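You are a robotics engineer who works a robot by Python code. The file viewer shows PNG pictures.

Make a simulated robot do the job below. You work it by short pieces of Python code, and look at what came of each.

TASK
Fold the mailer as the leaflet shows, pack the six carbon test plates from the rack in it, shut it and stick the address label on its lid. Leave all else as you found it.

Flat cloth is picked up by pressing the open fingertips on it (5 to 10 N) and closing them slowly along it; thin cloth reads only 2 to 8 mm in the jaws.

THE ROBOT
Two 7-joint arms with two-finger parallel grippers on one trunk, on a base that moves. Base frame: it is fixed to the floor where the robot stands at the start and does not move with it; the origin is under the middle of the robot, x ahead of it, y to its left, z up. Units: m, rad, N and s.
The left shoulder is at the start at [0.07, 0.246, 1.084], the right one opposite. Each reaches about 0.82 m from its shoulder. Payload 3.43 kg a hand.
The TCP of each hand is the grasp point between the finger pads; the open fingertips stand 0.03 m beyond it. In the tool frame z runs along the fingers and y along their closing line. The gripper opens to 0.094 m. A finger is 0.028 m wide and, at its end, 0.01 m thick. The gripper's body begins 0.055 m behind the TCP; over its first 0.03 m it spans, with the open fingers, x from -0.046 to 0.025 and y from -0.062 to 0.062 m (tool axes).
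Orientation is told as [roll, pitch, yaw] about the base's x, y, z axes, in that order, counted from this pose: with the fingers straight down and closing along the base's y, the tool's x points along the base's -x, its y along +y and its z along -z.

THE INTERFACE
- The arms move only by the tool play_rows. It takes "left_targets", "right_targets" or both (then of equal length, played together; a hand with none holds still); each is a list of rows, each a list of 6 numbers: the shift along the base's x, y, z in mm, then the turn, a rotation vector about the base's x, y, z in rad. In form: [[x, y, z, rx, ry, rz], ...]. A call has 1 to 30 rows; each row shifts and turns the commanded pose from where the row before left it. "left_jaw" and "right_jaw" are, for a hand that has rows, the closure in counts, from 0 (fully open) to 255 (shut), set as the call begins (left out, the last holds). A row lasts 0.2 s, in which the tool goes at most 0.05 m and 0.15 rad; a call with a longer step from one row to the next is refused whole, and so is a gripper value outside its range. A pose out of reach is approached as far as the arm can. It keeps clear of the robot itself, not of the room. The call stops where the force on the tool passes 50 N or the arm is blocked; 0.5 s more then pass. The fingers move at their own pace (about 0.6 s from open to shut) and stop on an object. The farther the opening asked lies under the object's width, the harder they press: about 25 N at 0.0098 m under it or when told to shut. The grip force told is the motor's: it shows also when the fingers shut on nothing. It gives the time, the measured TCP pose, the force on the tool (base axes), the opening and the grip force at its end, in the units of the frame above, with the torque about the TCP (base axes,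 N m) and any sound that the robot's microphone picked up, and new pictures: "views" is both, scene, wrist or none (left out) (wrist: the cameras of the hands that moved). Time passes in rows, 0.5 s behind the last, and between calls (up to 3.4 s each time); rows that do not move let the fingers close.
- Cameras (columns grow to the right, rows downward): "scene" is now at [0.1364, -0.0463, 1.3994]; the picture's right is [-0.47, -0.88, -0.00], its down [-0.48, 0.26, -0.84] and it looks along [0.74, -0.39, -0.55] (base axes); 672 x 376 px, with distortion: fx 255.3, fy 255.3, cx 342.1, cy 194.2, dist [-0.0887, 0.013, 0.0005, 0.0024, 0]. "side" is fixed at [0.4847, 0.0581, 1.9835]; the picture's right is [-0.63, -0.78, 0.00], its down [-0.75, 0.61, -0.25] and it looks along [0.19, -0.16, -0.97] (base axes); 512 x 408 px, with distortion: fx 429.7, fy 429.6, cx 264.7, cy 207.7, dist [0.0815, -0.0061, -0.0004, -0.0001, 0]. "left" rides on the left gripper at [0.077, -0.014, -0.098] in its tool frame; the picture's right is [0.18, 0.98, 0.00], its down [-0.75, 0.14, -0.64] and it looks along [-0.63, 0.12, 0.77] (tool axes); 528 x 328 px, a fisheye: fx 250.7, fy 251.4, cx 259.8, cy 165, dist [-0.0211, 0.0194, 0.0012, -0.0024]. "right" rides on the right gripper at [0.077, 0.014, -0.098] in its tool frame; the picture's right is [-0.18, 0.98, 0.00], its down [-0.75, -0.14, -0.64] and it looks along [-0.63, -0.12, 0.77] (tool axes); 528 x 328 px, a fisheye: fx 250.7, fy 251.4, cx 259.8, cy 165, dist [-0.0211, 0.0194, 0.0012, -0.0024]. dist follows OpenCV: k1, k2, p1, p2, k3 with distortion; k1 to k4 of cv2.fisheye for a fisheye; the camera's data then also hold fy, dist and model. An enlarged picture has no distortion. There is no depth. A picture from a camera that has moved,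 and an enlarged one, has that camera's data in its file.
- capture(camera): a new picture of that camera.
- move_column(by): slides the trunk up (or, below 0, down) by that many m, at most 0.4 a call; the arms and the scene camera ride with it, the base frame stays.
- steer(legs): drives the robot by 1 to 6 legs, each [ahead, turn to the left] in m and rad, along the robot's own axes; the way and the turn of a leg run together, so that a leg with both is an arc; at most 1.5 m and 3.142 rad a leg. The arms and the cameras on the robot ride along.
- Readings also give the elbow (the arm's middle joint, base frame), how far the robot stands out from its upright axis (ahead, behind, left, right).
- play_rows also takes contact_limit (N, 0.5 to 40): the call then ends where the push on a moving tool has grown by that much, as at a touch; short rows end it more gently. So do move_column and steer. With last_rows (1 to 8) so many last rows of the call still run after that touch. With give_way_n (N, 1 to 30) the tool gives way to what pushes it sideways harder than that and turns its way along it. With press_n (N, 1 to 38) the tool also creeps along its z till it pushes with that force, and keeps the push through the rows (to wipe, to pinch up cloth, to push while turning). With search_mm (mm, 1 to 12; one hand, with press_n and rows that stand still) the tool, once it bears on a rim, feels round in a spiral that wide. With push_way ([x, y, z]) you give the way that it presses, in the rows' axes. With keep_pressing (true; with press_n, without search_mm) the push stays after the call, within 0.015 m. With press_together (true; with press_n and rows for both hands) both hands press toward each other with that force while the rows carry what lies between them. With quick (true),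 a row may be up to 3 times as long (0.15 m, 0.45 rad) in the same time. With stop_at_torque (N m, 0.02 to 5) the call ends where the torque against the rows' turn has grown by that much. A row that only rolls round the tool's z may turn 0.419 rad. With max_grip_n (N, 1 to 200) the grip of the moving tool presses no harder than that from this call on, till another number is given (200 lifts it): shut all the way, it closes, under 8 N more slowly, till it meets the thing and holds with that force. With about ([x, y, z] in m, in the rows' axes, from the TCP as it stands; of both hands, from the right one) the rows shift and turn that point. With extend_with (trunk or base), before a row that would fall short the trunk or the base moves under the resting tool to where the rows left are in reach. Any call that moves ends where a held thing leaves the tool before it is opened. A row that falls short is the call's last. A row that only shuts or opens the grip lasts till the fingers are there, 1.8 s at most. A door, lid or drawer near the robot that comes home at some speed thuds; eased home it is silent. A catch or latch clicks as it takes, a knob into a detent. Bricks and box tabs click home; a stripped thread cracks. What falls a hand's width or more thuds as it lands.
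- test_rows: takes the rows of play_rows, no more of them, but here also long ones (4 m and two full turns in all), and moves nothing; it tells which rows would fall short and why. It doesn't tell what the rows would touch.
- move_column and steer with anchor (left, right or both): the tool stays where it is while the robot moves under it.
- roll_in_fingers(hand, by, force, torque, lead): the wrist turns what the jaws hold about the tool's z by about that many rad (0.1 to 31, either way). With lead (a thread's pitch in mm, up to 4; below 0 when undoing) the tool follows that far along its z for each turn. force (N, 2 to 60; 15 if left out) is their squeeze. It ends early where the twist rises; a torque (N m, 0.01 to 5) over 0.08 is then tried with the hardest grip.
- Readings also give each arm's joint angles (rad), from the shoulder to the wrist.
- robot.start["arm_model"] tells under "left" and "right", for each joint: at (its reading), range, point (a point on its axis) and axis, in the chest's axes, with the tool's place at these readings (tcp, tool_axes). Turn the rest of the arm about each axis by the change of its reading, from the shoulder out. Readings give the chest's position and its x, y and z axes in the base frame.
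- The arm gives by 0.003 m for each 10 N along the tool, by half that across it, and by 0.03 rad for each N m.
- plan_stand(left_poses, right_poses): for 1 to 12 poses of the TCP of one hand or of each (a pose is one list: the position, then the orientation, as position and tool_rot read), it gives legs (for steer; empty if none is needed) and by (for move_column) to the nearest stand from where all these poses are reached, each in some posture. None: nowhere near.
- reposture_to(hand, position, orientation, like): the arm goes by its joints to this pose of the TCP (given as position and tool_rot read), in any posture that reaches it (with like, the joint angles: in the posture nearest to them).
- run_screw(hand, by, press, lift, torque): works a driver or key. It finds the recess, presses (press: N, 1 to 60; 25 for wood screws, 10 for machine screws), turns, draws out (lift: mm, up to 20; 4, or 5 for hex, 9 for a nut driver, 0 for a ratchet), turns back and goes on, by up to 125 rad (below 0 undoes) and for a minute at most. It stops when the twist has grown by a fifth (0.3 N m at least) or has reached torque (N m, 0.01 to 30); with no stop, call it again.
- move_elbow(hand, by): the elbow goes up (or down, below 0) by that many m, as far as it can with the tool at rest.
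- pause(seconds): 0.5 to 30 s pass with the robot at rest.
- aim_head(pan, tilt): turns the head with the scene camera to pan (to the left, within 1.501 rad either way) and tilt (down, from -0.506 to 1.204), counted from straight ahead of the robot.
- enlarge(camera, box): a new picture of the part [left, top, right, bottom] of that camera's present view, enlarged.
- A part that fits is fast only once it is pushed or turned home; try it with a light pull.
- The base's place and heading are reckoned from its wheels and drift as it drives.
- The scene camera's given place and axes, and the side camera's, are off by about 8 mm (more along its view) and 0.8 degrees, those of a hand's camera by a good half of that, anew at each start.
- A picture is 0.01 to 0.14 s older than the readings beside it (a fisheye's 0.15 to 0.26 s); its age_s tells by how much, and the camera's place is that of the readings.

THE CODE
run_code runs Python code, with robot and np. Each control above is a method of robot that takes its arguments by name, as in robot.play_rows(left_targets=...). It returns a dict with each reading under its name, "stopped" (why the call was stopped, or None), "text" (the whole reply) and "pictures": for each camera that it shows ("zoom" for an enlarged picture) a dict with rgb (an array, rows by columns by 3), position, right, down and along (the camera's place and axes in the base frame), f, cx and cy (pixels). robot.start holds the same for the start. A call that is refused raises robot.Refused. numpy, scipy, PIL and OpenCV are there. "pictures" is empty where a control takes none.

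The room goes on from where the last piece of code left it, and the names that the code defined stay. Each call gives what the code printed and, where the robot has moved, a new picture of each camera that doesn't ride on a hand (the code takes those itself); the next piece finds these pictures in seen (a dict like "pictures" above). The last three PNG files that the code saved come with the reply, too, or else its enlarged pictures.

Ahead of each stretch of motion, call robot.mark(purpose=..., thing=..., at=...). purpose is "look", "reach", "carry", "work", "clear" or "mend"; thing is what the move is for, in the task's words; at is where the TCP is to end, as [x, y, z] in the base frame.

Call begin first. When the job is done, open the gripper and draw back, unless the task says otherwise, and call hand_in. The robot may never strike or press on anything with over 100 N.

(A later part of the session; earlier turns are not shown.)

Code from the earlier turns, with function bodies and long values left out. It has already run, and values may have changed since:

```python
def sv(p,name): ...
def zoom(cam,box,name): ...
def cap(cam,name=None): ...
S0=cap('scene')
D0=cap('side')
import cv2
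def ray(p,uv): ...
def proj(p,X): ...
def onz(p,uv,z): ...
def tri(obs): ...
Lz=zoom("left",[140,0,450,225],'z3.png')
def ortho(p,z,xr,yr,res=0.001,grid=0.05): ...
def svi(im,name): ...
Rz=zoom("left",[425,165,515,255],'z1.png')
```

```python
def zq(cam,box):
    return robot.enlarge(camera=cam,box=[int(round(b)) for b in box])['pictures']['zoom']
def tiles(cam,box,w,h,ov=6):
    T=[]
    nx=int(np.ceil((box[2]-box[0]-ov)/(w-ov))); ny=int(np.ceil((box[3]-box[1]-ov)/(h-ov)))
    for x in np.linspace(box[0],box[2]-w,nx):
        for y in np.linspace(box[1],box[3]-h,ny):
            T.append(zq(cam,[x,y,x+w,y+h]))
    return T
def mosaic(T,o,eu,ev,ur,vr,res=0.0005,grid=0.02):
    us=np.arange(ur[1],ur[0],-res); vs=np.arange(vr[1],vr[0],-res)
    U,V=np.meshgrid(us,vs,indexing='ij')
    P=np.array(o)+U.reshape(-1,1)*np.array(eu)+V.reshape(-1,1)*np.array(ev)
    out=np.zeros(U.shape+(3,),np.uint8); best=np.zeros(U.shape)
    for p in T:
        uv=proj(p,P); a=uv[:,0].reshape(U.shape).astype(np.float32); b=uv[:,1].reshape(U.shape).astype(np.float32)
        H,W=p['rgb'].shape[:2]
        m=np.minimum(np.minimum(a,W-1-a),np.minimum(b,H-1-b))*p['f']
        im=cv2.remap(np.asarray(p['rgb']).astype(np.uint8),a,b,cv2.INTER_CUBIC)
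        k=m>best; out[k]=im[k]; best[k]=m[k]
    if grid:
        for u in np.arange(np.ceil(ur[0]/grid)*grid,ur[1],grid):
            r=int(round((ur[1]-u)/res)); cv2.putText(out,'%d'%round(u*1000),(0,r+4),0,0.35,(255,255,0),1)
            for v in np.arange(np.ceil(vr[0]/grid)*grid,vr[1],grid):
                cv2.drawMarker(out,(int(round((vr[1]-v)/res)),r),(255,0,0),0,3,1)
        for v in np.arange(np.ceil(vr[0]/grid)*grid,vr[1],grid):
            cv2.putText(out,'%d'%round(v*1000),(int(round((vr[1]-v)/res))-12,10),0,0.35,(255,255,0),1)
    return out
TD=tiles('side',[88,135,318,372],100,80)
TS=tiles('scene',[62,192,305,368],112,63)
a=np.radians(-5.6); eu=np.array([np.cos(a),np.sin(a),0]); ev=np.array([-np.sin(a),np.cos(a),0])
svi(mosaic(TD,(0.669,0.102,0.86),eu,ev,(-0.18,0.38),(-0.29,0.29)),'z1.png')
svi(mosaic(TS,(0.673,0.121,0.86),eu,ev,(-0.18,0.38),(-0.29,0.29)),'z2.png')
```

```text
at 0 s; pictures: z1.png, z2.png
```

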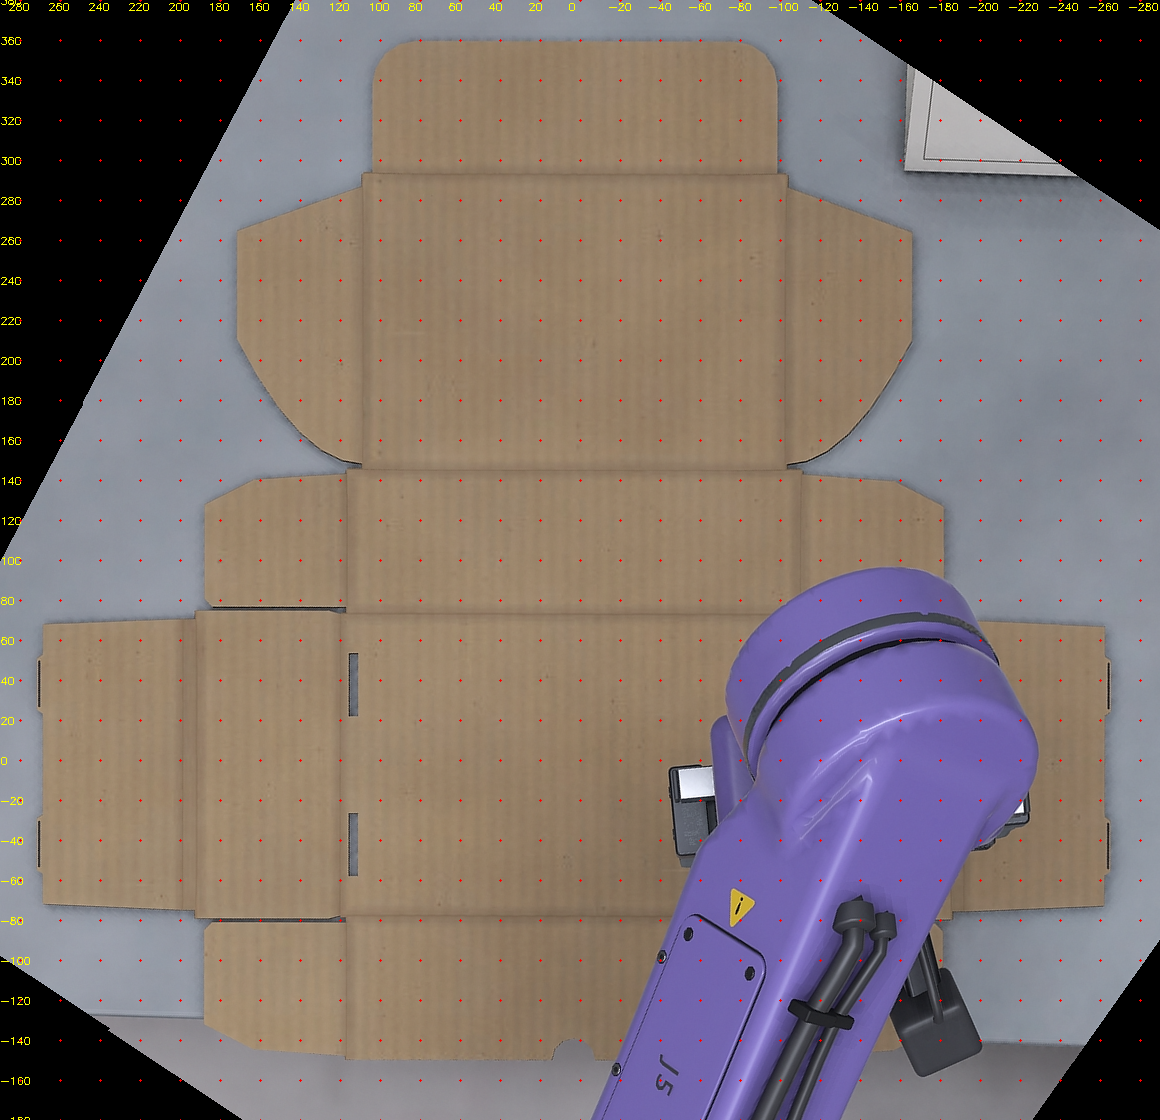

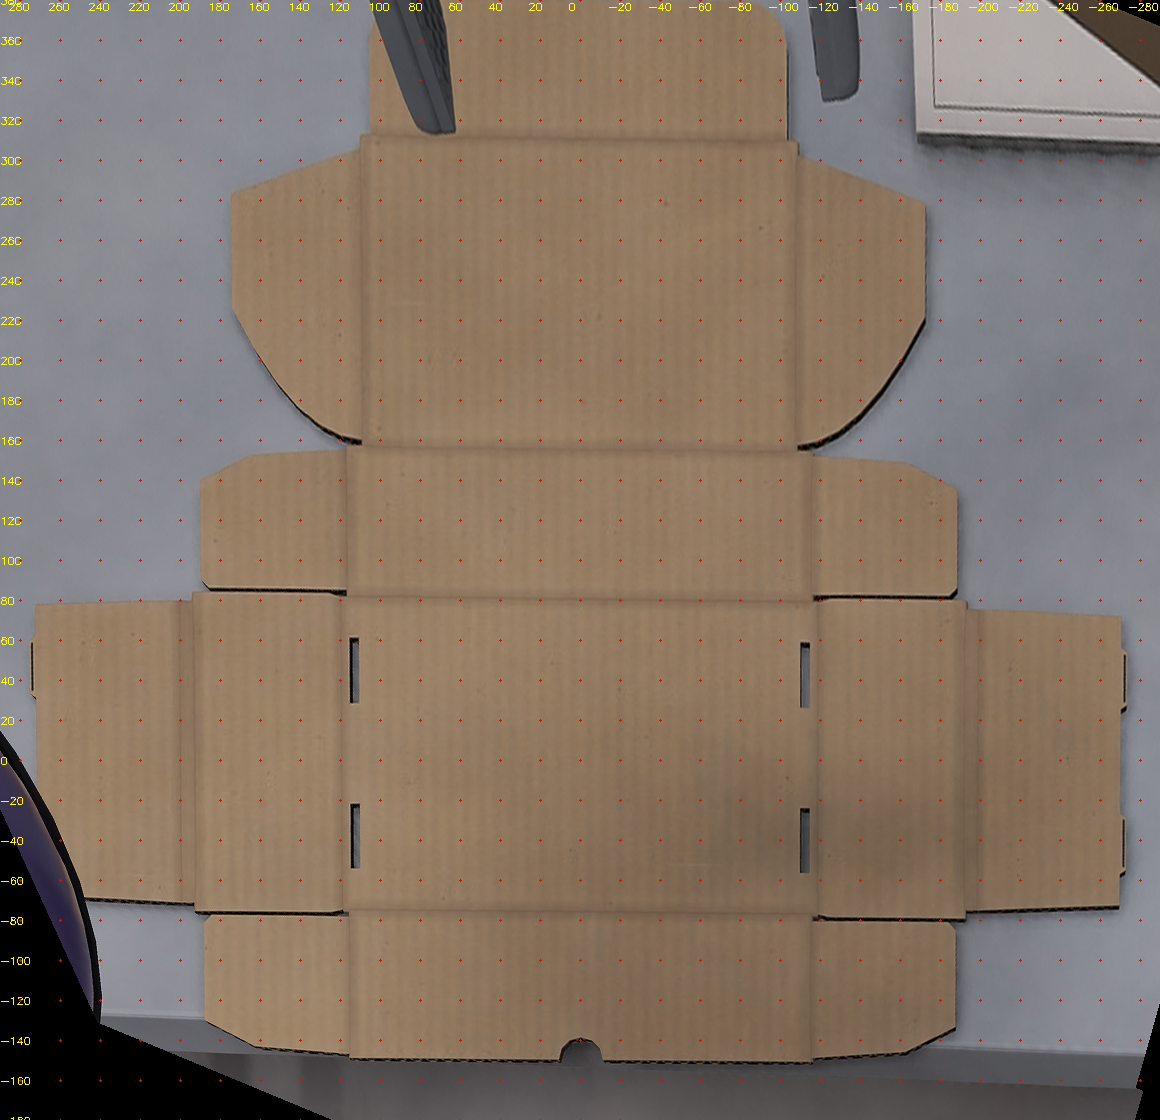

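```python
from scipy.spatial.transform import Rotation as Rot
from scipy.optimize import least_squares
AM=robot.start['arm_model']
R0t=np.diag([-1.,1,-1])
def rot_from(rpy): return Rot.from_euler('xyz',rpy).as_matrix()@R0t
def rpy_from(R): return Rot.from_matrix(R@R0t.T).as_euler('xyz')
def rv(a,t):
    a=np.array(a,float); a=a/np.linalg.norm(a); K=np.array([[0,-a[2],a[1]],[a[2],0,-a[0]],[-a[1],a[0],0]])
    return np.eye(3)+np.sin(t)*K+(1-np.cos(t))*K@K
def fk(h,q):
    m=AM[h]; R=np.eye(3); t=np.zeros(3); P=[];A=[]
    for i in range(7):
        p=np.array(m['point'][i]); a=np.array(m['axis'][i])
        P.append(R@p+t); A.append(R@a)
        Ri=rv(a,q[i]-m['at'][i]); t=t+R@(p-Ri@p); R=R@Ri
    return R@np.array(m['tcp'])+t, R@np.array(m['tool_axes']).T, np.array(P), np.array(A)
def ik(h,p,R,q0,it=60):
    q=np.array(q0,float); lo,hi=np.array(AM[h]['range']).T
    for _ in range(it):
        x,Rx,P,A=fk(h,q)
        e=np.r_[p-x,0.3*Rot.from_matrix(R@Rx.T).as_rotvec()]
        if np.linalg.norm(e)<2e-4: return q,True
        J=np.vstack([np.cross(A,x-P).T,0.3*A.T])
        act=np.ones(7,bool)
        for k in range(3):
            Jm=J*act
            dq=Jm.T@np.linalg.solve(Jm@Jm.T+2e-4*np.eye(6),e)
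            bad=((q<=lo+1e-6)&(dq<0))|((q>=hi-1e-6)&(dq>0))
            if not bad.any(): break
            act&=~bad
        dq*=min(1,0.4/np.abs(dq).max()); q=np.clip(q+dq,lo,hi)
    return q,False
for h in ('left','right'):
    x,R,P,A=fk(h,robot.start[h+'_joint angles']); print(h,x+robot.start['chest position'],np.linalg.norm(P[3]-P[1]),np.linalg.norm(P[5]-P[3]))
    x,R,P,A=fk(h,[0,0,0,0,0,0,0]); print(x);print(P);print(A)
def sols(h,p,R,n=60,seed=0):
    rng=np.random.default_rng(seed); lo,hi=np.array(AM[h]['range']).T; out=[]
    for i in range(n):
        q,ok=ik(h,np.array(p),R,rng.uniform(lo,hi))
        if ok: out.append((q,fk(h,q)[2][3],np.minimum(q-lo,hi-q).min()))
    return out
S=sols('right',[0.42,-0.1,-0.19],R0t,80)
for q,e,m in sorted(S,key=lambda s:s[1][2]): print(q.round(2),e.round(2),round(m,2))
```

```text
left [0.5866 0.0013 1.1428] 0.2909926802961931 0.335849162557612
[ 0.07    0.2463 -0.8139]
[[ 0.0699  0.1772  0.0001]
 [ 0.0698  0.2464  0.0001]
 [ 0.0699  0.2464 -0.0867]
 [ 0.0403  0.2464 -0.2893]
 [ 0.07    0.2464 -0.3964]
 [ 0.07    0.2463 -0.6239]
 [ 0.07    0.2464 -0.6789]]
[[ 0.     -1.      0.0001]
 [ 1.      0.      0.0001]
 [-0.0002  0.0001  1.    ]
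 [-0.0001  1.     -0.0001]
 [-0.0002  0.0001  1.0001]
 [ 0.     -0.8659  0.5003]
 [-0.0002  0.0001  1.    ]]
right [ 0.3286 -0.4855  1.1286] 0.2910507556193603 0.33574408227935554
[ 0.0702 -0.2462 -0.8139]
[[ 0.0699 -0.1769  0.0001]
 [ 0.0699 -0.2461  0.0001]
 [ 0.07   -0.2462 -0.0868]
 [ 0.0404 -0.2461 -0.2894]
 [ 0.07   -0.2461 -0.3965]
 [ 0.0701 -0.2461 -0.6239]
 [ 0.0702 -0.2461 -0.6789]]
[[ 0.     -1.      0.0001]
 [-1.      0.     -0.0001]
 [ 0.0001 -0.     -1.    ]
 [-0.0001  1.     -0.0001]
 [ 0.0002 -0.0001 -1.    ]
 [ 0.0002 -0.866  -0.5001]
 [ 0.0003 -0.0001 -1.    ]]
code13:32: RuntimeWarning: divide by zero encountered in scalar divide
  dq*=min(1,0.4/np.abs(dq).max()); q=np.clip(q+dq,lo,hi)
[ 0.91  0.52  2.25  2.04 -0.69 -2.86  2.5 ] [ 0.29 -0.37 -0.15] 0.0
[ 0.91  0.53  2.25  2.04 -0.7  -2.85  2.5 ] [ 0.29 -0.37 -0.15] 0.01
[ 0.94  0.55  2.22  2.04 -0.76 -2.75  2.42] [ 0.29 -0.38 -0.14] 0.11
[ 0.99  0.58  2.16  2.04  0.14  2.63 -2.99] [ 0.29 -0.38 -0.13] 0.01
[ 1.08  0.62  2.07  2.04  0.33  2.47 -2.84] [ 0.3  -0.39 -0.1 ] 0.16
[ 1.18  0.66  1.97  2.04 -0.92 -2.33  2.14] [ 0.3  -0.4  -0.08] 0.47
[ 1.23  0.68  1.92  2.04  0.57  2.26 -2.67] [ 0.3  -0.41 -0.07] 0.34
[ 1.41  0.71  1.74  2.04 -0.96 -2.07  2.01] [ 0.31 -0.41 -0.03] 0.48
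[ 1.55  0.72  1.59  2.04  0.93  1.93 -2.45] [ 0.31 -0.42 -0.  ] 0.48
[ 1.63  0.72  1.51  2.04  1.01  1.85 -2.42] [ 0.31 -0.42  0.01] 0.48
[ 1.8   0.7   1.34  2.04  1.17  1.7  -2.36] [ 0.3  -0.41  0.05] 0.48
[ 1.91  0.68  1.22  2.04 -0.92 -1.6   1.77] [ 0.3  -0.41  0.07] 0.48
[ 1.92  0.68  1.21  2.04 -0.91 -1.59  1.76] [ 0.3  -0.41  0.07] 0.48
[-1.15  2.49 -2.    2.04 -0.9  -1.52  1.72] [ 0.3  -0.4   0.09] 0.0
[ 2.03  0.64  1.1   2.04  1.4   1.48 -2.3 ] [ 0.3 -0.4  0.1] 0.48
[-0.99  2.57 -2.17  2.04 -0.84 -1.36  1.62] [ 0.29 -0.38  0.13] 0.0
[-0.99  2.57 -2.17  2.04 -0.84 -1.36  1.62] [ 0.29 -0.38  0.13] 0.0
[-0.99  2.57 -2.17  2.04 -0.84 -1.36  1.62] [ 0.29 -0.38  0.13] 0.0
[ 2.47  0.3   0.64  2.04 -0.58 -1.    1.29] [ 0.26 -0.32  0.21] 0.47
[ 2.51  0.24  0.59  2.04 -0.5  -0.94  1.21] [ 0.26 -0.3   0.22] 0.45
[ 2.56  0.17  0.54  2.04 -0.4  -0.88  1.11] [ 0.25 -0.28  0.23] 0.41
[ 2.8  -0.4   0.26  2.04  0.64 -0.81  0.27] [ 0.19 -0.13  0.24] 0.0
[ 2.8  -0.4   0.26  2.04  0.64 -0.81  0.27] [ 0.19 -0.13  0.24] 0.0
[ 2.8  -0.4   0.26  2.04  0.64 -0.81  0.27] [ 0.19 -0.13  0.24] 0.0
[ 2.8  -0.4   0.26  2.04  0.64 -0.81  0.27] [ 0.19 -0.13  0.24] 0.0
[ 2.79 -0.38  0.27  2.04  0.61 -0.81  0.29] [ 0.19 -0.13  0.24] 0.02
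[ 2.79 -0.38  0.27  2.04  0.61 -0.8   0.29] [ 0.19 -0.13  0.24] 0.02
[ 2.79 -0.38  0.27  2.04  0.61 -0.8   0.29] [ 0.19 -0.13  0.24] 0.02
[ 2.65 -0.    0.44  2.04  2.62  0.79 -2.7 ] [ 0.23 -0.23  0.24] 0.24
[ 2.77 -0.32  0.3   2.04  0.49 -0.78  0.37] [ 0.19 -0.15  0.24] 0.08
[ 2.77 -0.31  0.3   2.04  0.47 -0.78  0.39] [ 0.2  -0.15  0.24] 0.09
[ 2.69 -0.1   0.39  2.04  2.81  0.76 -2.84] [ 0.22 -0.21  0.25] 0.05
[ 2.74 -0.21  0.34  2.04  0.29 -0.76  0.52] [ 0.21 -0.17  0.25] 0.19
[ 2.72 -0.16  0.36  2.04  0.17 -0.76  0.61] [ 0.21 -0.19  0.25] 0.24
at 0 s; pictures: none, as the robot has not moved
```

```python
def boxedges(lo,hi):
    c=np.array([[x,y,z] for x in (lo[0],hi[0]) for y in (lo[1],hi[1]) for z in (lo[2],hi[2])])
    return [(c[i],c[j]) for i in range(8) for j in range(i+1,8) if bin(i^j).count('1')==1]
def drawsegs(p,segs,im=None,col=(0,255,0),sc=1):
    if im is None:
        im=np.ascontiguousarray(np.asarray(p['rgb']).astype(np.uint8))
        if sc!=1: im=cv2.resize(im,None,fx=sc,fy=sc,interpolation=cv2.INTER_CUBIC)
    for a,b in segs:
        P=np.linspace(a,b,8)
        if ((P-p['position'])@p['along']).min()<0.005: continue
        uv=((proj(p,P)+0.5)*sc-0.5)
        if np.abs(uv).max()>1e4: continue
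        cv2.polylines(im,[np.round(uv*16).astype(np.int32)],False,col,1,cv2.LINE_AA,4)
    return im
def fingersegs(pos,R,w):
    S=[]
    for s in (1,-1):
        S+=boxedges((-0.014,s*w/2,-0.055),(0.014,s*(w/2+0.01),0.03))
    S+=boxedges((-0.046,-0.062,-0.085),(0.025,0.062,-0.055))
    return [(pos+R@a,pos+R@b) for a,b in S]
st=robot.start
FL=fingersegs(np.array(st['left_position']),rot_from(st['left_tool_rot']),0.094)
p=zq('scene',[125,120,255,230]); svi(drawsegs(p,FL,sc=1.6),'z1.png')
p=zq('left',[90,80,200,230]); svi(drawsegs(p,FL,sc=1.6),'z2.png')
p=zq('left',[305,110,415,245]); svi(drawsegs(p,FL,sc=1.6),'z3.png')
```

```text
at 0 s; pictures: z1.png, z2.png, z3.png
```

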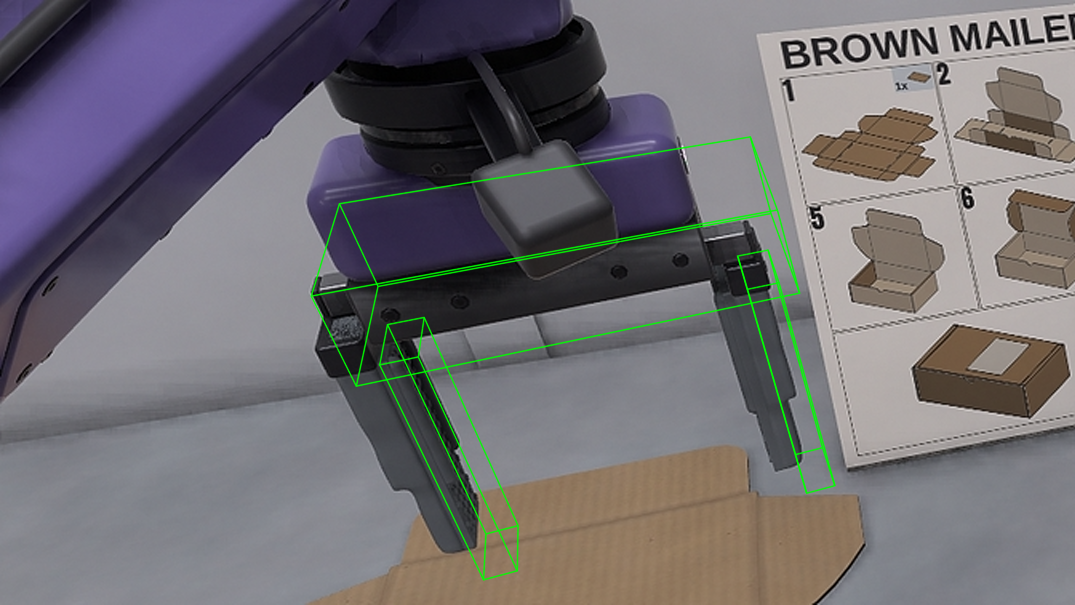

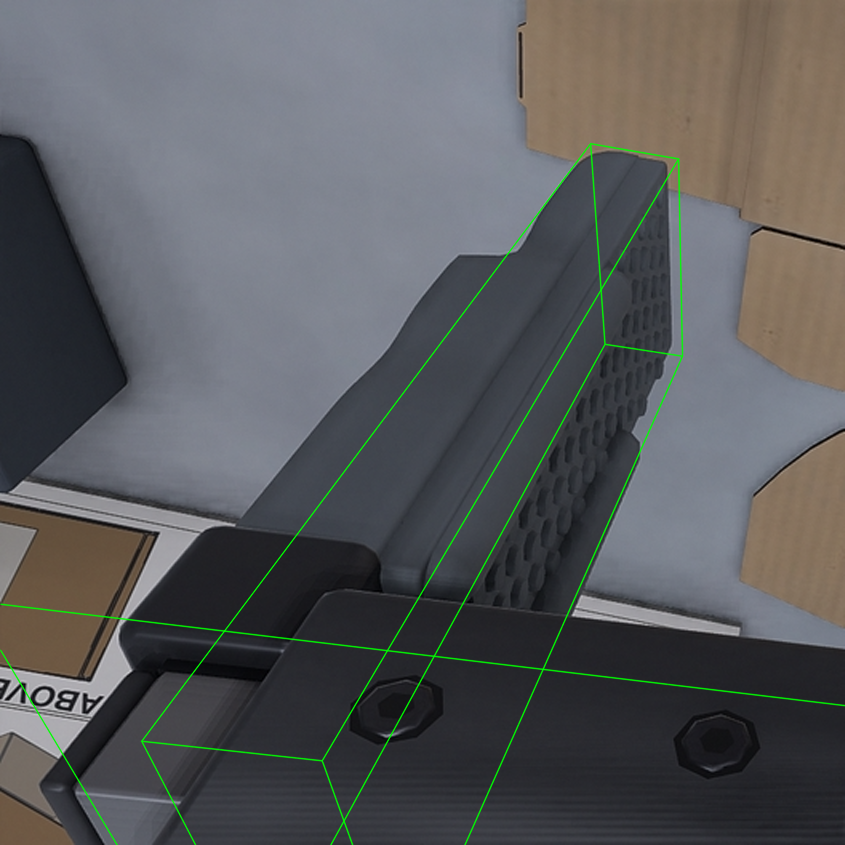

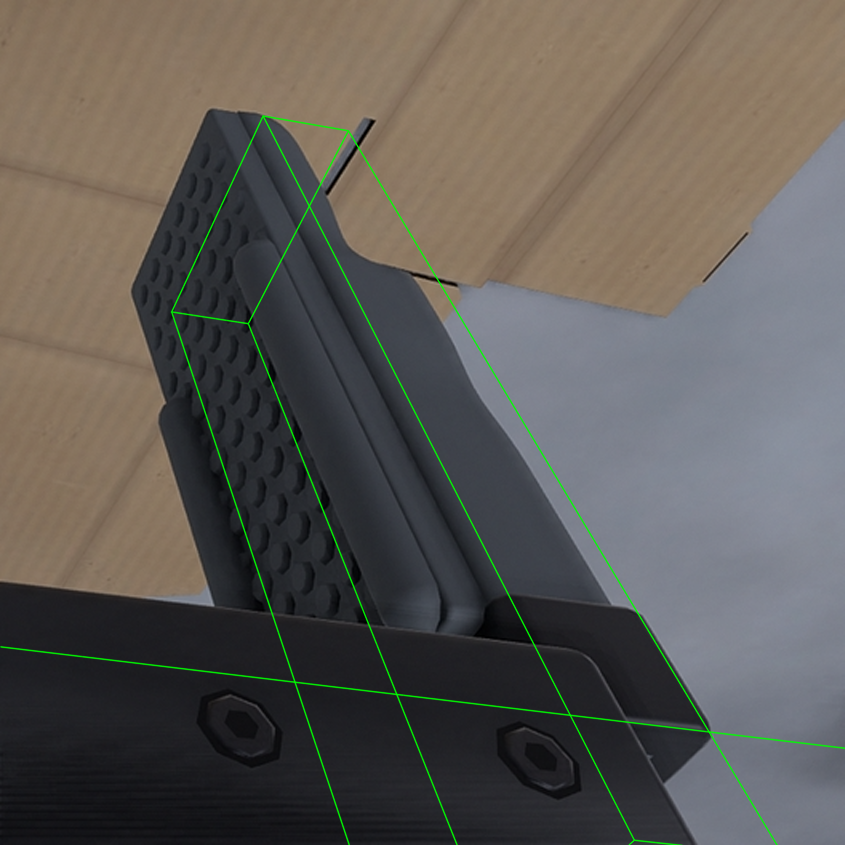

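```python
src='''
import numpy as np
from scipy.spatial.transform import Rotation as Rot
G=dict(a=75.5,e=113.5,s=117.,o=189.,st=196.5,i=265.5,fw=147.5,bw=147.5,lid=295.,tk=361.5,lw=105.5,df=168.5,tw=101.,ear=184.5)
def panels():
    g=G; P={}
    def add(n,par,poly,p,ax): P[n]=dict(par=par,poly=np.array(poly,float)/1000,p=np.array([p[0],p[1],0.])/1000,ax=np.array(ax,float))
    a,e,s=g['a'],g['e'],g['s']
    add('base',None,[(-a,-s),(a,-s),(a,s),(-a,s)],(0,0),(0,0,1))
    add('front','base',[(-a,-e),(-a,e),(-g['fw'],e),(-g['fw'],10),(-138,5),(-138,-5),(-g['fw'],-10),(-g['fw'],-e)],(-a,0),(0,1,0))
    add('back','base',[(a,-e),(a,e),(g['bw'],e),(g['bw'],-e)],(a,0),(0,-1,0))
    add('lid','back',[(g['bw'],-g['lw']),(g['bw'],g['lw']),(g['lid'],g['lw']),(g['lid'],-g['lw'])],(g['bw'],0),(0,-1,0))
    tw=g['tw']
    add('tuck','lid',[(g['lid'],-tw),(g['lid'],tw),(345,tw),(357,tw-5),(g['tk'],tw-17),(g['tk'],17-tw),(357,5-tw),(345,-tw)],(g['lid'],0),(0,-1,0))
    for n,k in (('L',1),('R',-1)):
        m=lambda L:[(x,k*y) for x,y in L]
        add('fe'+n,'front',m([(-79,e),(-79,181),(-82,g['ear']),(-130,g['ear']),(-143,160),(-146,e)]),(0,k*e),(k,0,0))
        add('be'+n,'back',m([(79,e),(79,181),(82,g['ear']),(130,g['ear']),(143,160),(146,e)]),(0,k*e),(k,0,0))
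        add('out'+n,'base',m([(-a,s),(-77,123),(-77,g['o']),(77,g['o']),(77,123),(a,s)]),(0,k*s),(k,0,0))
        add('strip'+n,'out'+n,m([(-73,g['o']),(-73,g['st']),(73,g['st']),(73,g['o'])]),(0,k*g['o']),(k,0,0))
        i=g['i']
        add('in'+n,'strip'+n,m([(-73,g['st']),(-70,i),(-55,i),(-53,i+3),(-28,i+3),(-26,i),(26,i),(28,i+3),(53,i+3),(55,i),(70,i),(73,g['st'])]),(0,k*g['st']),(k,0,0))
        add('dust'+n,'lid',m([(150,g['lw']),(152,118),(158,129),(168,139),(187,154),(212,g['df']),(266,g['df']),(289,g['lw'])]),(0,k*g['lw']),(k,0,0))
    return P
def fold(ang):
    P=panels(); T={}
    for n,d in P.items():
        if d['par'] is None: T[n]=(np.eye(3),np.zeros(3)); continue
        R,t=T[d['par']]; Ri=Rot.from_rotvec(d['ax']*np.radians(ang.get(n,0))).as_matrix()
        T[n]=(R@Ri,t+R@(d['p']-Ri@d['p']))
    return P,T
def fpt(ang,n,u,v,w=0):
    P,T=fold(ang); R,t=T[n]; return R@np.array([u,v,w])+t
def fsegs(ang,Bo,BR,only=None,w=0):
    P,T=fold(ang); S=[]
    for n,d in P.items():
        if only and n not in only: continue
        R,t=T[n]; X=np.c_[d['poly'],np.full(len(d['poly']),w)]@R.T+t; X=X@BR.T+Bo
        S+=[(X[i],X[(i+1)%len(X)]) for i in range(len(X))]
    return S
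'''
open('blank.py','w').write(src); exec(src)
def Rz_(a): return Rot.from_euler('z',a).as_matrix()
def corr(p,c,inframe=True):
    # c: shift (right,down,along) and turn about the camera's own axes
    C=np.stack([p['right'],p['down'],p['along']],1); C=Rot.from_matrix(C).as_matrix() if np.linalg.det(C)>0 else C
    q=dict(p); q['position']=np.array(p['position'])+C@c[:3]; C2=C@Rot.from_rotvec(c[3:]).as_matrix()
    q['right'],q['down'],q['along']=C2.T; return q
def mos2w(o,col,row): return np.array(o)+(0.38-row*0.0005)*eu+(0.29-col*0.0005)*ev
# features: blank (u,v) mm ; side mosaic px ; scene mosaic px ; left zoom px
F=[((40,110.5),(353.5,684.5),(354.5,670.5),None),
((-40,110.5),(353.5,844.5),(355,836),(331,281)),
((40,-110.5),None,(805,675),(162.5,292)),
((-40,-110.5),None,(805,840),(177,235)),
((70,265.5),(43,624.5),(36,604),None),
((-70,265.5),(43.5,904),None,(436,290)),
((70,-265.5),(1104.5,627),(1120.5,617),(48.5,284)),
((-70,-265.5),(1105,906),(1119,905),(50,166.5)),
((295,105.5),(362,173.5),(360,135),None),
((295,-105.5),(787.5,175),(797,141),None),
((266,168.5),(237,231),(231,194),None),
((266,-168.5),(912.5,232),(926,203),None),
((-147.5,113.5),(346,1059),(350,1056),(386,197)),
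((-147.5,-113.5),None,(813,1060),(202,128)),
((77,189),(196,611),(193,592),None),
((-77,189),(196,917),(195,911),(395,267)),
((-77,-189),None,(965,918),(121,182)),
((77,-189),None,(967,601),(107,303)),
]
OBS=[]  # (cam, picture, pixel, kind, data)
for b,d,s,l in F:
    if d: OBS.append(('side',D0,proj(D0,mos2w((0.669,0.102,0.86),*d))[0],'b',b,0.25))
    if s: OBS.append(('scene',S0,proj(S0,mos2w((0.673,0.121,0.86),*s))[0],'b',b,0.25))
    if l: OBS.append(('left',Lz,np.array(l,float),'b',b,1.0))
pl=np.array(st['left_position']); Rl=rot_from(st['left_tool_rot'])
pa=zq('left',[90,80,200,230]); pb=zq('left',[305,110,415,245]); pc=zq('scene',[125,120,255,230])
for p,uv,t,cam,sg in ((pa,(667,163),(0.0135,-0.047,0.03),'left',3),(pa,(672,347),(-0.0135,-0.047,0.03),'left',3),(pb,(209,109),(0.0135,0.047,0.03),'left',3),(pb,(131,290),(-0.0135,0.047,0.03),'left',3),
      (pc,(475,547),(0.0135,0.047,0.03),'scene',2),(pc,(777,471),(0.0135,-0.047,0.03),'scene',2)):
    OBS.append((cam,p,np.array(uv)/1.6,'w',pl+Rl@np.array(t),sg))
CI={'side':0,'scene':1,'left':2}
def res(x):
    r=[]
    for cam,p,uv,k,d,sg in OBS:
        X=d if k=='w' else x[18:21]+Rz_(x[21])@np.array([d[0],d[1],0])*x[22]/1000
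        r+=list((proj(corr(p,x[6*CI[cam]:6*CI[cam]+6]),X)[0]-uv)/sg)
    for i,s in enumerate((1,1,0.6)): r+=list(x[6*i:6*i+6]/(s*np.array([.005,.005,.009,.009,.009,.009])))
    return np.array(r)
x0=np.zeros(23); x0[18:]=[0.667,0.11,0.86,-0.098,1]
s=least_squares(res,x0,loss='soft_l1',x_scale=0.01); x=s.x
print(x[:18].reshape(3,6)); print(x[18:],np.degrees(x[21])); print(np.sqrt(np.diag(np.linalg.inv(s.jac.T@s.jac)))[18:]); print(np.round(res(x),1))
CC={c:x[6*i:6*i+6].copy() for c,i in CI.items()}; CC['right']=np.zeros(6)
```

```text
[[-0.0016  0.0009  0.0047 -0.0058  0.001  -0.0027]
 [ 0.0042 -0.0008  0.0106 -0.0138  0.003  -0.013 ]
 [ 0.0032  0.002  -0.0069 -0.0006  0.0009  0.0067]]
[ 0.6618  0.1095  0.8541 -0.0975  0.9999] -5.584804050181276
[0.0024 0.0015 0.0038 0.0043 0.0099]
[-0.3  0.2 -0.2 -0.3 -0.4  0.4  0.2 -0.3 -1.3 -0.1  0.5 -0.2  0.2  0.2  0.5 -0.   0.5  0.2  0.  -0.5 -0.5  0.1 -0.2  0.1  0.4 -0.2 -0.  -1.   0.5 -0.5  1.7
 -0.6 -0.4  0.3  0.5 -0.2 -0.6  0.4  1.1 -0.6  0.6  0.1 -1.2  0.  -0.6  0.4  0.5  0.1  0.1  0.4 -0.   0.4 -0.4  0.6  0.6  0.   0.2  0.8 -0.1 -0.1 -1.4  1.2
  0.3  0.1 -0.2 -0.6 -0.2 -0.4  0.5  0.9  0.4 -0.5  0.6  3.9 -0.3 -0.  -1.4  0.  -0.9 -0.3 -2.3 -1.7 -0.   0.1  0.1 -0.3  0.2 -0.1  0.1  0.2  0.6 -0.2 -0.2
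 -0.2 -0.3  0.2  0.5 -0.6  0.1 -0.3  0.8 -0.2  1.2 -1.5  0.3 -1.4  1.1  0.7 -1.3 -0.1  0.2  1.2]
at 0 s; pictures: 054_zoom.png, 055_zoom.png, 056_zoom.png
```

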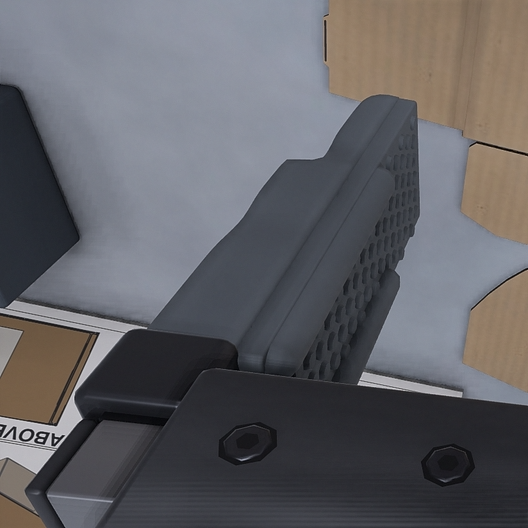

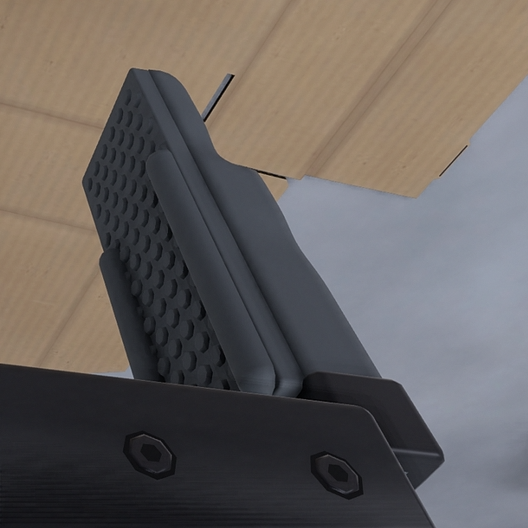

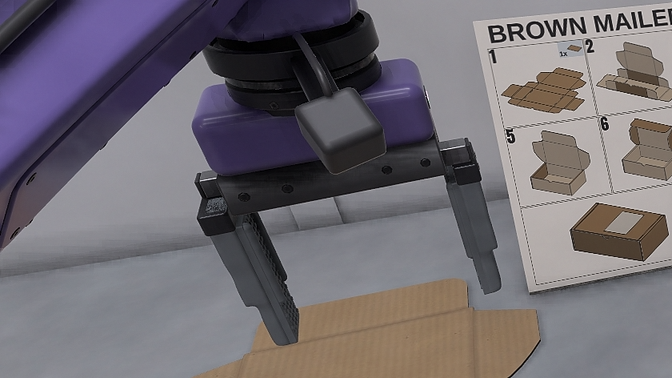

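```python
Bo=np.array([0.6618,0.1095,0.8525]); Byaw=-0.0975; BR=Rz_(Byaw)
def cc(cam,p): return corr(p,CC[cam])
def toB(X): return (np.array(X)-Bo)@BR
def toW(X): return np.array(X)@BR.T+Bo
Dc=cc('side',D0); Sc=cc('scene',S0)
for n,d,s_ in (('leaf BL',(203,149),(243,205)),('leaf TL',(150,53),(226,122)),('leaf TR',(308,-12),(339,111)),('leaf BR',(325,80),(349,180))):
    X,e=tri([(Dc,d),(Sc,s_)]); print(n,toB(X),e)
pz=cc('side',zq('side',[280,75,370,160])); ps=cc('scene',zq('scene',[250,155,365,215]))
for n,d,s_ in (('lab far L',(172,187),(448,205)),('lab far R',(275,112),(560,175)),('lab near R',(410,257),(655,268)),('lab near L',(308,339),(538,307))):
    X,e=tri([(pz,d),(ps,s_)]); print(n,X,toB(X),e)
print('table edge',toB(onz(Dc,[(302,272),(426,195),(170,358)],0.851)))
print('table edge scene',toB(onz(Sc,[(270,307),(421,263),(80,364)],0.851)))
# triangulated heights of the blank's features
for b,d,s_,l in F:
    if d and s_:
        X,e=tri([(Dc,proj(D0,mos2w((0.669,0.102,0.86),*d))[0]),(Sc,proj(S0,mos2w((0.673,0.121,0.86),*s_))[0])]); print(b,toB(X)*1000)
def Rx_(d): return Rot.from_euler('x',d,degrees=True).as_matrix()
def Ry_(d): return Rot.from_euler('y',d,degrees=True).as_matrix()
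def Rzd(d): return Rot.from_euler('z',d,degrees=True).as_matrix()
def longrows(p0,R0,poses):
    rows=[]
    for p,R in poses:
        rows.append(list((p-p0)*1000)+list(Rot.from_matrix(R@R0.T).as_rotvec())); p0,R0=p,R
    return [[float(v) for v in r] for r in rows]
for D in (0.40,0.44,0.48):
    R=Rx_(-25)@Ry_(-30)@R0t
    tip=np.array([D-0.135,0.05,0.835])
    r=robot.test_rows(left_targets=longrows(pl,Rl,[(tip-0.03*R[:,2]+[0,0,0.1],R),(tip-0.03*R[:,2],R)]))
    print(D,R[:,2],r['text'])
```

```text
leaf BL [ 0.2928 -0.1686  0.0091] [0.0021, 0.0021]
leaf TL [ 0.4461 -0.1676  0.2622] [0.0006, 0.0006]
leaf TR [ 0.3848 -0.5609  0.2707] [0.0065, 0.0065]
leaf BR [ 0.2678 -0.5618  0.0386] [0.0022, 0.0022]
lab far L [ 0.8156 -0.3558  0.925 ] [ 0.1984 -0.4481  0.0725] [0.0005, 0.0005]
lab far R [ 0.8137 -0.4297  0.9263] [ 0.2037 -0.5218  0.0738] [0.0001, 0.0001]
lab near R [ 0.7021 -0.4293  0.9269] [ 0.0926 -0.5323  0.0744] [0.0001, 0.0001]
lab near L [ 0.7015 -0.3555  0.9251] [ 0.0847 -0.4589  0.0726] [0.0001, 0.0001]
table edge [[-0.1351 -0.2088 -0.0015]
 [-0.1475 -0.6051 -0.0015]
 [-0.1276  0.1813 -0.0015]]
table edge scene [[-0.131  -0.1907 -0.0015]
 [-0.1505 -0.5995 -0.0015]
 [-0.1331  0.2053 -0.0015]]
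(40, 110.5) [ 39.9859 110.3862   1.3446]
(-40, 110.5) [-40.1012 110.3542   1.633 ]
(70, 265.5) [ 69.8323 265.408    1.5845]
(70, -265.5) [  69.3173 -265.0396    1.8378]
(-70, -265.5) [ -70.0327 -265.4587    1.6796]
(295, 105.5) [294.9482 106.1213   1.7776]
(295, -105.5) [ 294.1678 -106.1501    2.4008]
(266, 168.5) [266.1609 168.6177   1.8137]
(266, -168.5) [ 266.0544 -168.7644    2.0436]
(-147.5, 113.5) [-147.2385  113.6526    1.851 ]
(77, 189) [ 76.6672 189.0033   1.4271]
(-77, 189) [-76.5202 189.3909   0.8733]
0.4 [ 0.5    -0.366  -0.7849] left hand would fall short: row 1, 2 (row 1: joint 1, 4 at its end (1 is at the shoulder); short by 0.095 m and 0.175 rad; the last pose is in reach with the trunk moved by 0.15 m; with extend_with the robot looks for a place from which the rows are in reach)
0.44 [ 0.5    -0.366  -0.7849] left hand would fall short: row 1, 2 (row 1: joint 1, 4 at its end (1 is at the shoulder); short by 0.068 m and 0.14 rad; the last pose is in reach with the trunk moved by 0.15 m; with extend_with the robot looks for a place from which the rows are in reach)
0.48 [ 0.5    -0.366  -0.7849] left hand would fall short: row 1, 2 (row 1: joint 1, 4 at its end (1 is at the shoulder); short by 0.041 m and 0.087 rad; the last pose is in reach with the trunk moved by 0.1 m; with extend_with the robot looks for a place from which the rows are in reach)
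at 0 s; pictures: scene, side, 057_zoom.png, 058_zoom.png
```

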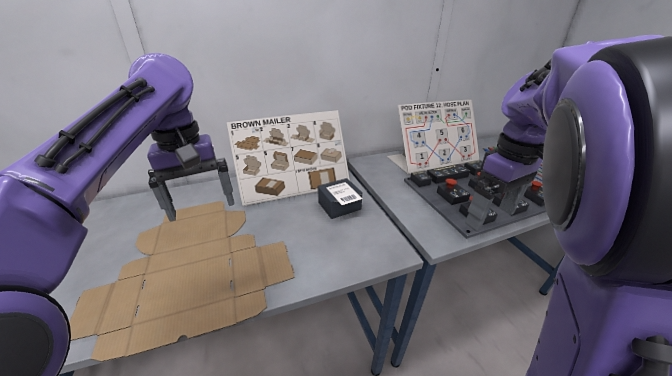

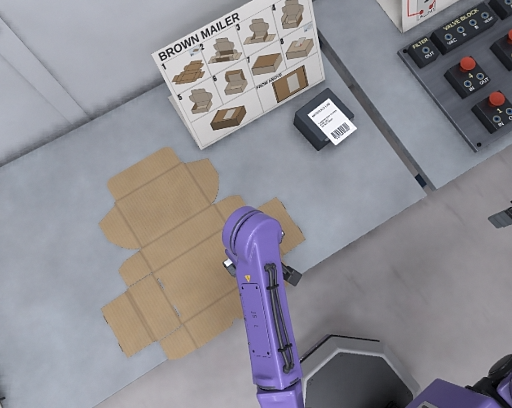

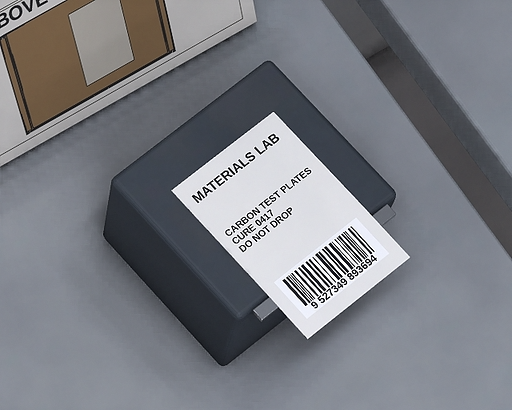

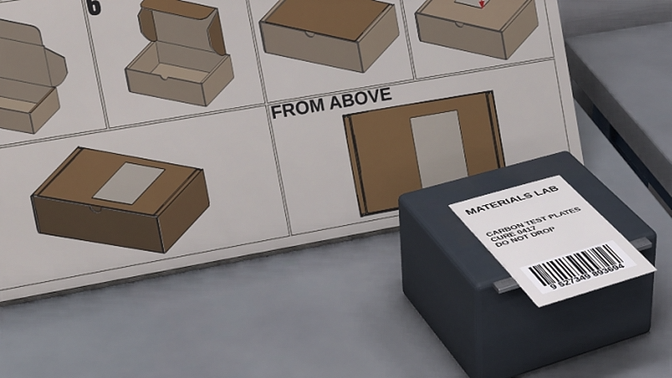

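```python
def O(roll=0,pitch=0,yaw=0): return Rx_(roll)@Ry_(pitch)@Rzd(yaw)@R0t
def tp(tip,R): return (np.array(tip,float)-0.03*R[:,2],R)
def side_seq(k):
    return [tp((-0.09,k*0.17,0.035),O(-k*45)),tp((-0.03,k*0.10,0.035),O(-k*45)),tp((0.09,k*0.17,0.035),O(-k*45,10)),tp((0.03,k*0.10,0.035),O(-k*45))]
def wing_seq(k):
    return [tp((0,k*0.2185,0),O(-k*3)),tp((0,k*0.2,0.05),O(-k*10,-30)),tp((0,k*0.06,0.13),O(-k*20,-20)),tp((0,k*0.113,0.01),O())]
LS=[tp((-0.05,0,0.008),O(0,-35)),tp((-0.137,0.06,-0.015),O(-25,-30)),tp((-0.04,0.06,0.05),O(-25,-30))]+side_seq(1)+[tp((0,0.03,0),O(-30))]+wing_seq(1)
RS=[tp((0.24,-0.115,0),O(0,0,-102)),tp((0.235,-0.12,0.04),O(40,0,-102)),tp((0.03,-0.12,0.195),O(45,0,-95)),tp((0.035,-0.09,0.11),O(80,0,-90)),tp((-0.035,-0.09,0.09),O(80,0,-90)),tp((0.015,-0.04,0.008),O(35,0,-90))]+side_seq(-1)+wing_seq(-1)
pr=np.array(st['right_position']); Rr=rot_from(st['right_tool_rot'])
def emul(seq,D,v0,yaw,dz):
    Q=Rzd(-yaw); return [(Q@(p+[D,-v0,0])+[0,0,0.8525-dz],Q@R) for p,R in seq]
for D,v0,yaw,dz in ((0.41,0,0,0.15),(0.41,0,0,0.10),(0.44,0,10,0.12),(0.45,0,15,0.10),(0.46,0.0,20,0.10),(0.5,0,0,0.1)):
    print('---',D,v0,yaw,dz)
    print(robot.test_rows(left_targets=longrows(pl,Rl,emul(LS,D,v0,yaw,dz)))['text'][:330])
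    print(robot.test_rows(right_targets=longrows(pr,Rr,emul(RS,D,v0,yaw,dz)))['text'][:330])
```

```text
--- 0.41 0 0 0.15
every row is in reach
every row is in reach
--- 0.41 0 0 0.1
left hand would fall short: row 2, 3, 4, 5 (row 2: joint 4 at its end (1 is at the shoulder); short by 0.041 m and 0.157 rad; another posture of the arm reaches the last pose; with extend_with the robot looks for a place from which the rows are in reach)
every row is in reach
--- 0.44 0 10 0.12
left hand would fall short: row 12 (row 12: the arm would meet the robot's body; short by 0.094 m and 0.367 rad; another posture of the arm reaches the last pose; with extend_with the robot looks for a place from which the rows are in reach)
right hand would fall short: row 12, 13 (row 12: joint 4 at its end (1 is at the shoulder); short by 0.004 m and 0.035 rad; another posture of the arm reaches the last pose; with extend_with the robot looks for a place from which the rows are in reach)
--- 0.45 0 15 0.1
every row is in reach
right hand would fall short: row 12, 13 (row 12: joint 4 at its end (1 is at the shoulder); short by 0.013 m and 0.14 rad; another posture of the arm reaches the last pose; with extend_with the robot looks for a place from which the rows are in reach)
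--- 0.46 0.0 20 0.1
every row is in reach
right hand would fall short: row 12, 13 (row 12: joint 4 at its end (1 is at the shoulder); short by 0.017 m and 0.175 rad; another posture of the arm reaches the last pose; with extend_with the robot looks for a place from which the rows are in reach)
--- 0.5 0 0 0.1
left hand would fall short: row 12 (row 12: the arm would meet the robot's body; short by 0.104 m and 0.401 rad; another posture of the arm reaches the last pose; with extend_with the robot looks for a place from which the rows are in reach)
right hand would fall short: row 1, 2, 3 (row 1: the arm is stretched; short by 0.082 m and 0.209 rad; another posture of the arm reaches the last pose; with extend_with the robot looks for a place from which the rows are in reach)
at 0 s; pictures: scene, side
```

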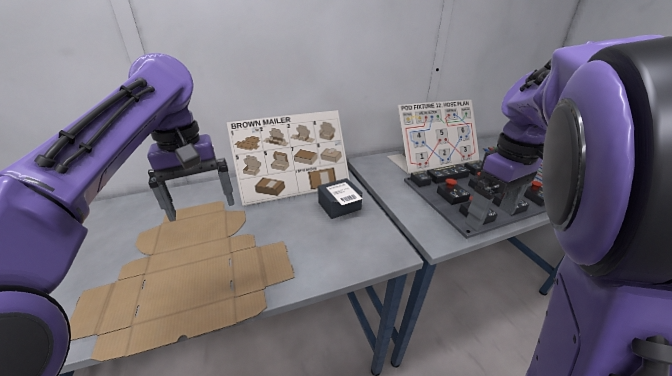

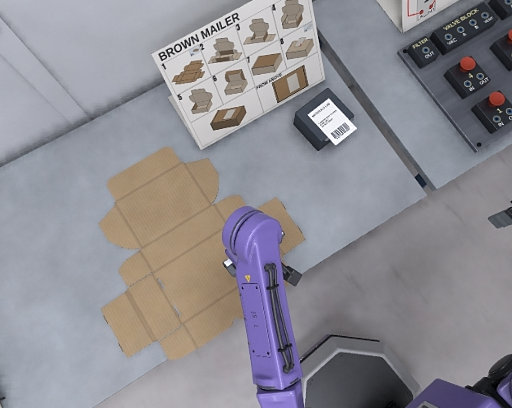

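```python
def drive(legs,x=(0,0,0)):
    x,y,h=x
    for a,t in legs:
        if abs(t)<1e-6: x+=a*np.cos(h); y+=a*np.sin(h)
        else: r=a/t; x+=r*(np.sin(h+t)-np.sin(h)); y-=r*(np.cos(h+t)-np.cos(h)); h+=t
    return np.array([x,y,h])
goal=np.r_[toW([-0.41,0,0])[:2],Byaw]
mk=lambda z:[[0.04,z[0]],[z[1],0],[0.05,z[2]]]
z=least_squares(lambda z:drive(mk(z),(-0.0017,-0.0013,-0.001))-goal,[0.6,0.2,-0.7]).x
legs=[[float(a),float(b)] for a,b in mk(z)]; print(goal,legs)
ST=dict(robot.start)
def upd(r,show=True):
    for k,v in r.items():
        if k not in('pictures',): ST[k]=v
    if show: print(r['text'])
    return r
robot.mark(purpose="reach",thing="mailer",at=[0.837,0.092,1.141])
upd(robot.move_column(by=0.15,anchor='both'))
upd(robot.steer(legs=legs))
upd(robot.aim_head(pan=0.0,tilt=0.98));
```

```text
[ 0.2537  0.1494 -0.0975] [[0.04, 0.6344854203979643], [0.21206319125020046, 0.0], [0.05, -0.7309854203979643]]
time_s: 2.7
left_position: [0.5865, 0.0002, 1.1395]
left_tool_rot: [0.001, 0.001, -0.004]
left_wrist_force: [-0.1, 0.2, 0.1]
left_torque: [-0.04, 0.0, 0.0]
left_width: 0.0941
left_grasp_force: 0.0
left_joint angles: [2.281, -0.262, 0.429, 0.967, 0.284, -1.548, 0.972]
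left_elbow: [0.2976, 0.1604, 1.3925]
right_position: [0.3291, -0.4854, 1.1254]
right_tool_rot: [0.001, 0.001, 0.001]
right_wrist_force: [0.9, -0.5, -0.1]
right_torque: [-0.02, -0.02, -0.02]
right_width: 0.0942
right_grasp_force: 0.1
right_joint angles: [2.796, -0.093, -0.869, 2.107, 0.696, -1.072, -0.796]
right_elbow: [0.19, -0.2396, 1.494]
trunk travel left (down, up): [-0.814, 0.026]
robot x, y, heading: [-0.0017, -0.0013, -0.001]
stands out: [0.646, 0.272, 0.313, 0.548]
chest position: [0.0007, 0.0002, 1.231]
chest axes: [[1.0, 0.0, -0.0002], [0.0, 1.0, 0.0001], [0.0002, -0.0001, 1.0]]
head pan, tilt: [-0.49, 0.579]
time_s: 8.4
left_position: [0.8425, 0.0996, 1.14]
left_tool_rot: [0.0, 0.001, -0.093]
left_wrist_force: [-0.4, 0.3, 0.1]
left_torque: [-0.02, 0.0, 0.0]
left_width: 0.0941
left_grasp_force: 0.1
left_joint angles: [2.281, -0.262, 0.429, 0.962, 0.286, -1.552, 0.974]
left_elbow: [0.5687, 0.2845, 1.3915]
right_position: [0.5408, -0.361, 1.1266]
right_tool_rot: [0.0, 0.0, -0.09]
right_wrist_force: [1.1, -0.5, -0.5]
right_torque: [0.02, -0.02, -0.01]
right_width: 0.0942
right_grasp_force: 0.0
right_joint angles: [2.798, -0.093, -0.867, 2.105, 0.695, -1.073, -0.792]
right_elbow: [0.4204, -0.1064, 1.4996]
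trunk travel left (down, up): [-0.811, 0.029]
robot x, y, heading: [0.2546, 0.1532, -0.085]
stands out: [0.647, 0.272, 0.312, 0.548]
chest position: [0.2572, 0.152, 1.2312]
chest axes: [[0.9959, -0.091, -0.0003], [0.091, 0.9959, 0.0007], [0.0002, -0.0007, 1.0]]
head pan, tilt: [-0.49, 0.579]
time_s: 9.8
left_position: [0.8429, 0.1003, 1.1415]
left_tool_rot: [0.0, -0.001, -0.092]
left_wrist_force: [0.4, 0.2, -0.2]
left_torque: [0.01, 0.0, -0.03]
left_width: 0.0941
left_grasp_force: 0.1
left_joint angles: [2.281, -0.262, 0.429, 0.962, 0.286, -1.552, 0.974]
left_elbow: [0.5687, 0.2845, 1.3915]
right_position: [0.5424, -0.3607, 1.1267]
right_tool_rot: [0.0, 0.0, -0.09]
right_wrist_force: [-0.5, -0.3, -0.1]
right_torque: [-0.03, 0.02, 0.02]
right_width: 0.0942
right_grasp_force: 0.1
right_joint angles: [2.798, -0.093, -0.867, 2.105, 0.695, -1.073, -0.792]
right_elbow: [0.4204, -0.1064, 1.4996]
trunk travel left (down, up): [-0.811, 0.029]
robot x, y, heading: [0.2546, 0.1532, -0.085]
stands out: [0.647, 0.272, 0.313, 0.548]
chest position: [0.2576, 0.1532, 1.2314]
chest axes: [[0.9959, -0.0909, -0.0001], [0.0909, 0.9959, 0.0002], [0.0001, -0.0002, 1.0]]
head pan, tilt: [0.002, 0.977]
at 10 s; pictures: scene, side
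```

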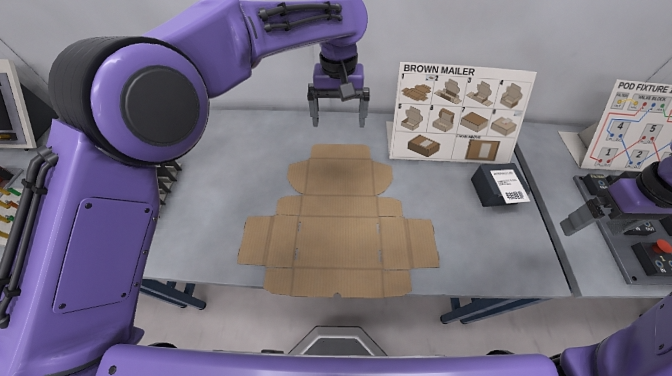

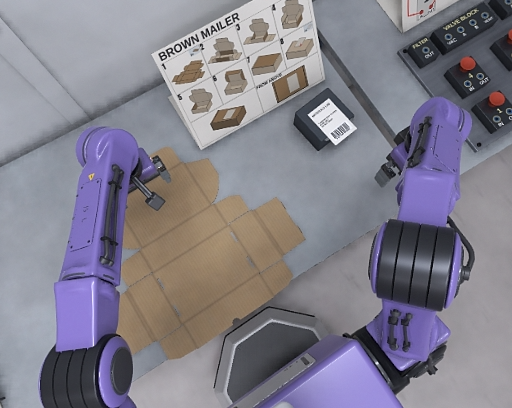

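```python
from scipy.ndimage import map_coordinates, gaussian_filter
def outline_pts(step=0.008):
    P=panels(); out=[]
    from matplotlib.path import Path
    return out
def inpoly(poly,pts):
    c=(poly*1e5).astype(np.float32).reshape(-1,1,2)
    return np.array([cv2.pointPolygonTest(c,(float(x*1e5),float(y*1e5)),False)>=0 for x,y in pts])
def outline(step=0.008,gap=0.008):
    P=panels(); out=[]
    for n,d in P.items():
        po=d['poly']
        for i in range(len(po)):
            a,b=po[i],po[(i+1)%len(po)]; L=np.linalg.norm(b-a)
            if L<0.02: continue
            t=(b-a)/L; nn=np.array([t[1],-t[0]])
            if inpoly(po,[(a+b)/2+0.0005*nn])[0]: nn=-nn
            if n.startswith('dust') and max(a[0],b[0])<0.22: continue
            if n[:2] in('fe','be') and abs(t[0])>0.02 and abs(t[1])>0.02: continue
            if n.startswith('in') and abs(abs(a[1])-0.2685)<1e-4 and abs(abs(b[1])-0.2685)<1e-4: continue
            for s in np.arange(0.004,L-0.003,step):
                x=a+s*t
                if any(inpoly(e['poly'],[x+gap*nn,x+0.002*nn]).any() for e in P.values()): continue
                out.append((n,x,nn))
    return out
OL=outline(); print(len(OL))
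def chroma(p):
    im=np.asarray(p['rgb']).astype(float); return gaussian_filter(im[...,0]-im[...,2],0.7)
def find_edges(cam,p,Bo_,BR_,rng=0.007,ang={},names=None,w=0.0015):
    C=chroma(p); pc=cc(cam,p); H,W=C.shape; obs=[]; P,T=fold(ang)
    s=np.linspace(-rng,rng,57)
    for n,x,nn in OL:
        if names and n not in names: continue
        R,t=T[n]; X=(np.c_[x+s[:,None]*nn,np.full(len(s),w)]@R.T+t)@BR_.T+Bo_
        if ((X-pc['position'])@pc['along']).min()<0.02: continue
        uv=proj(pc,X)
        if uv.min()<2 or uv[:,0].max()>W-3 or uv[:,1].max()>H-3: continue
        c=map_coordinates(C,[uv[:,1],uv[:,0]],order=1)
        hi,lo=c[:6].mean(),c[-6:].mean()
        if hi<25 or hi-lo<25 or lo<-30: continue
        k=np.argmax(c<(hi+lo)/2)
        if k<4 or (c[k:]>(hi+lo)/2).any(): continue
        f=(c[k-1]-(hi+lo)/2)/(c[k-1]-c[k]); e=uv[k-1]+f*(uv[k]-uv[k-1])
        obs.append((e,R@np.r_[x,w]+t,R@np.r_[nn,0],R[:,2]))
    return obs
def edge_res(pc,obs,Bo_,BR_,sc=1.0):
    e=np.array([o[0] for o in obs]); X=np.array([o[1] for o in obs])*sc@BR_.T+Bo_
    tt=np.cross(np.array([o[2] for o in obs]),np.array([o[3] for o in obs]))@BR_.T
    d=ray(pc,e); m=np.cross(d,tt); m/=np.linalg.norm(m,axis=1,keepdims=True)
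    return ((X-pc['position'])*m).sum(1)*1000
S1=zq('scene',[228,135,450,305]); L1=zq('left',[130,0,420,200]); R1=zq('right',[300,0,528,230]); L1f=cap('left'); R1f=cap('right')
for cam,p,n in (('scene',S1,'z1.png'),('left',L1f,'z2.png'),('right',R1f,'z3.png')):
    ob=find_edges(cam,p,Bo,BR,0.009); print(cam,len(ob))
    svi(drawsegs(cc(cam,p),fsegs({},Bo,BR,w=0.0015),sc=2),n)
```

```text
159
scene 92
left 76
right 72
at 10 s; pictures: z1.png, z2.png, z3.png
```

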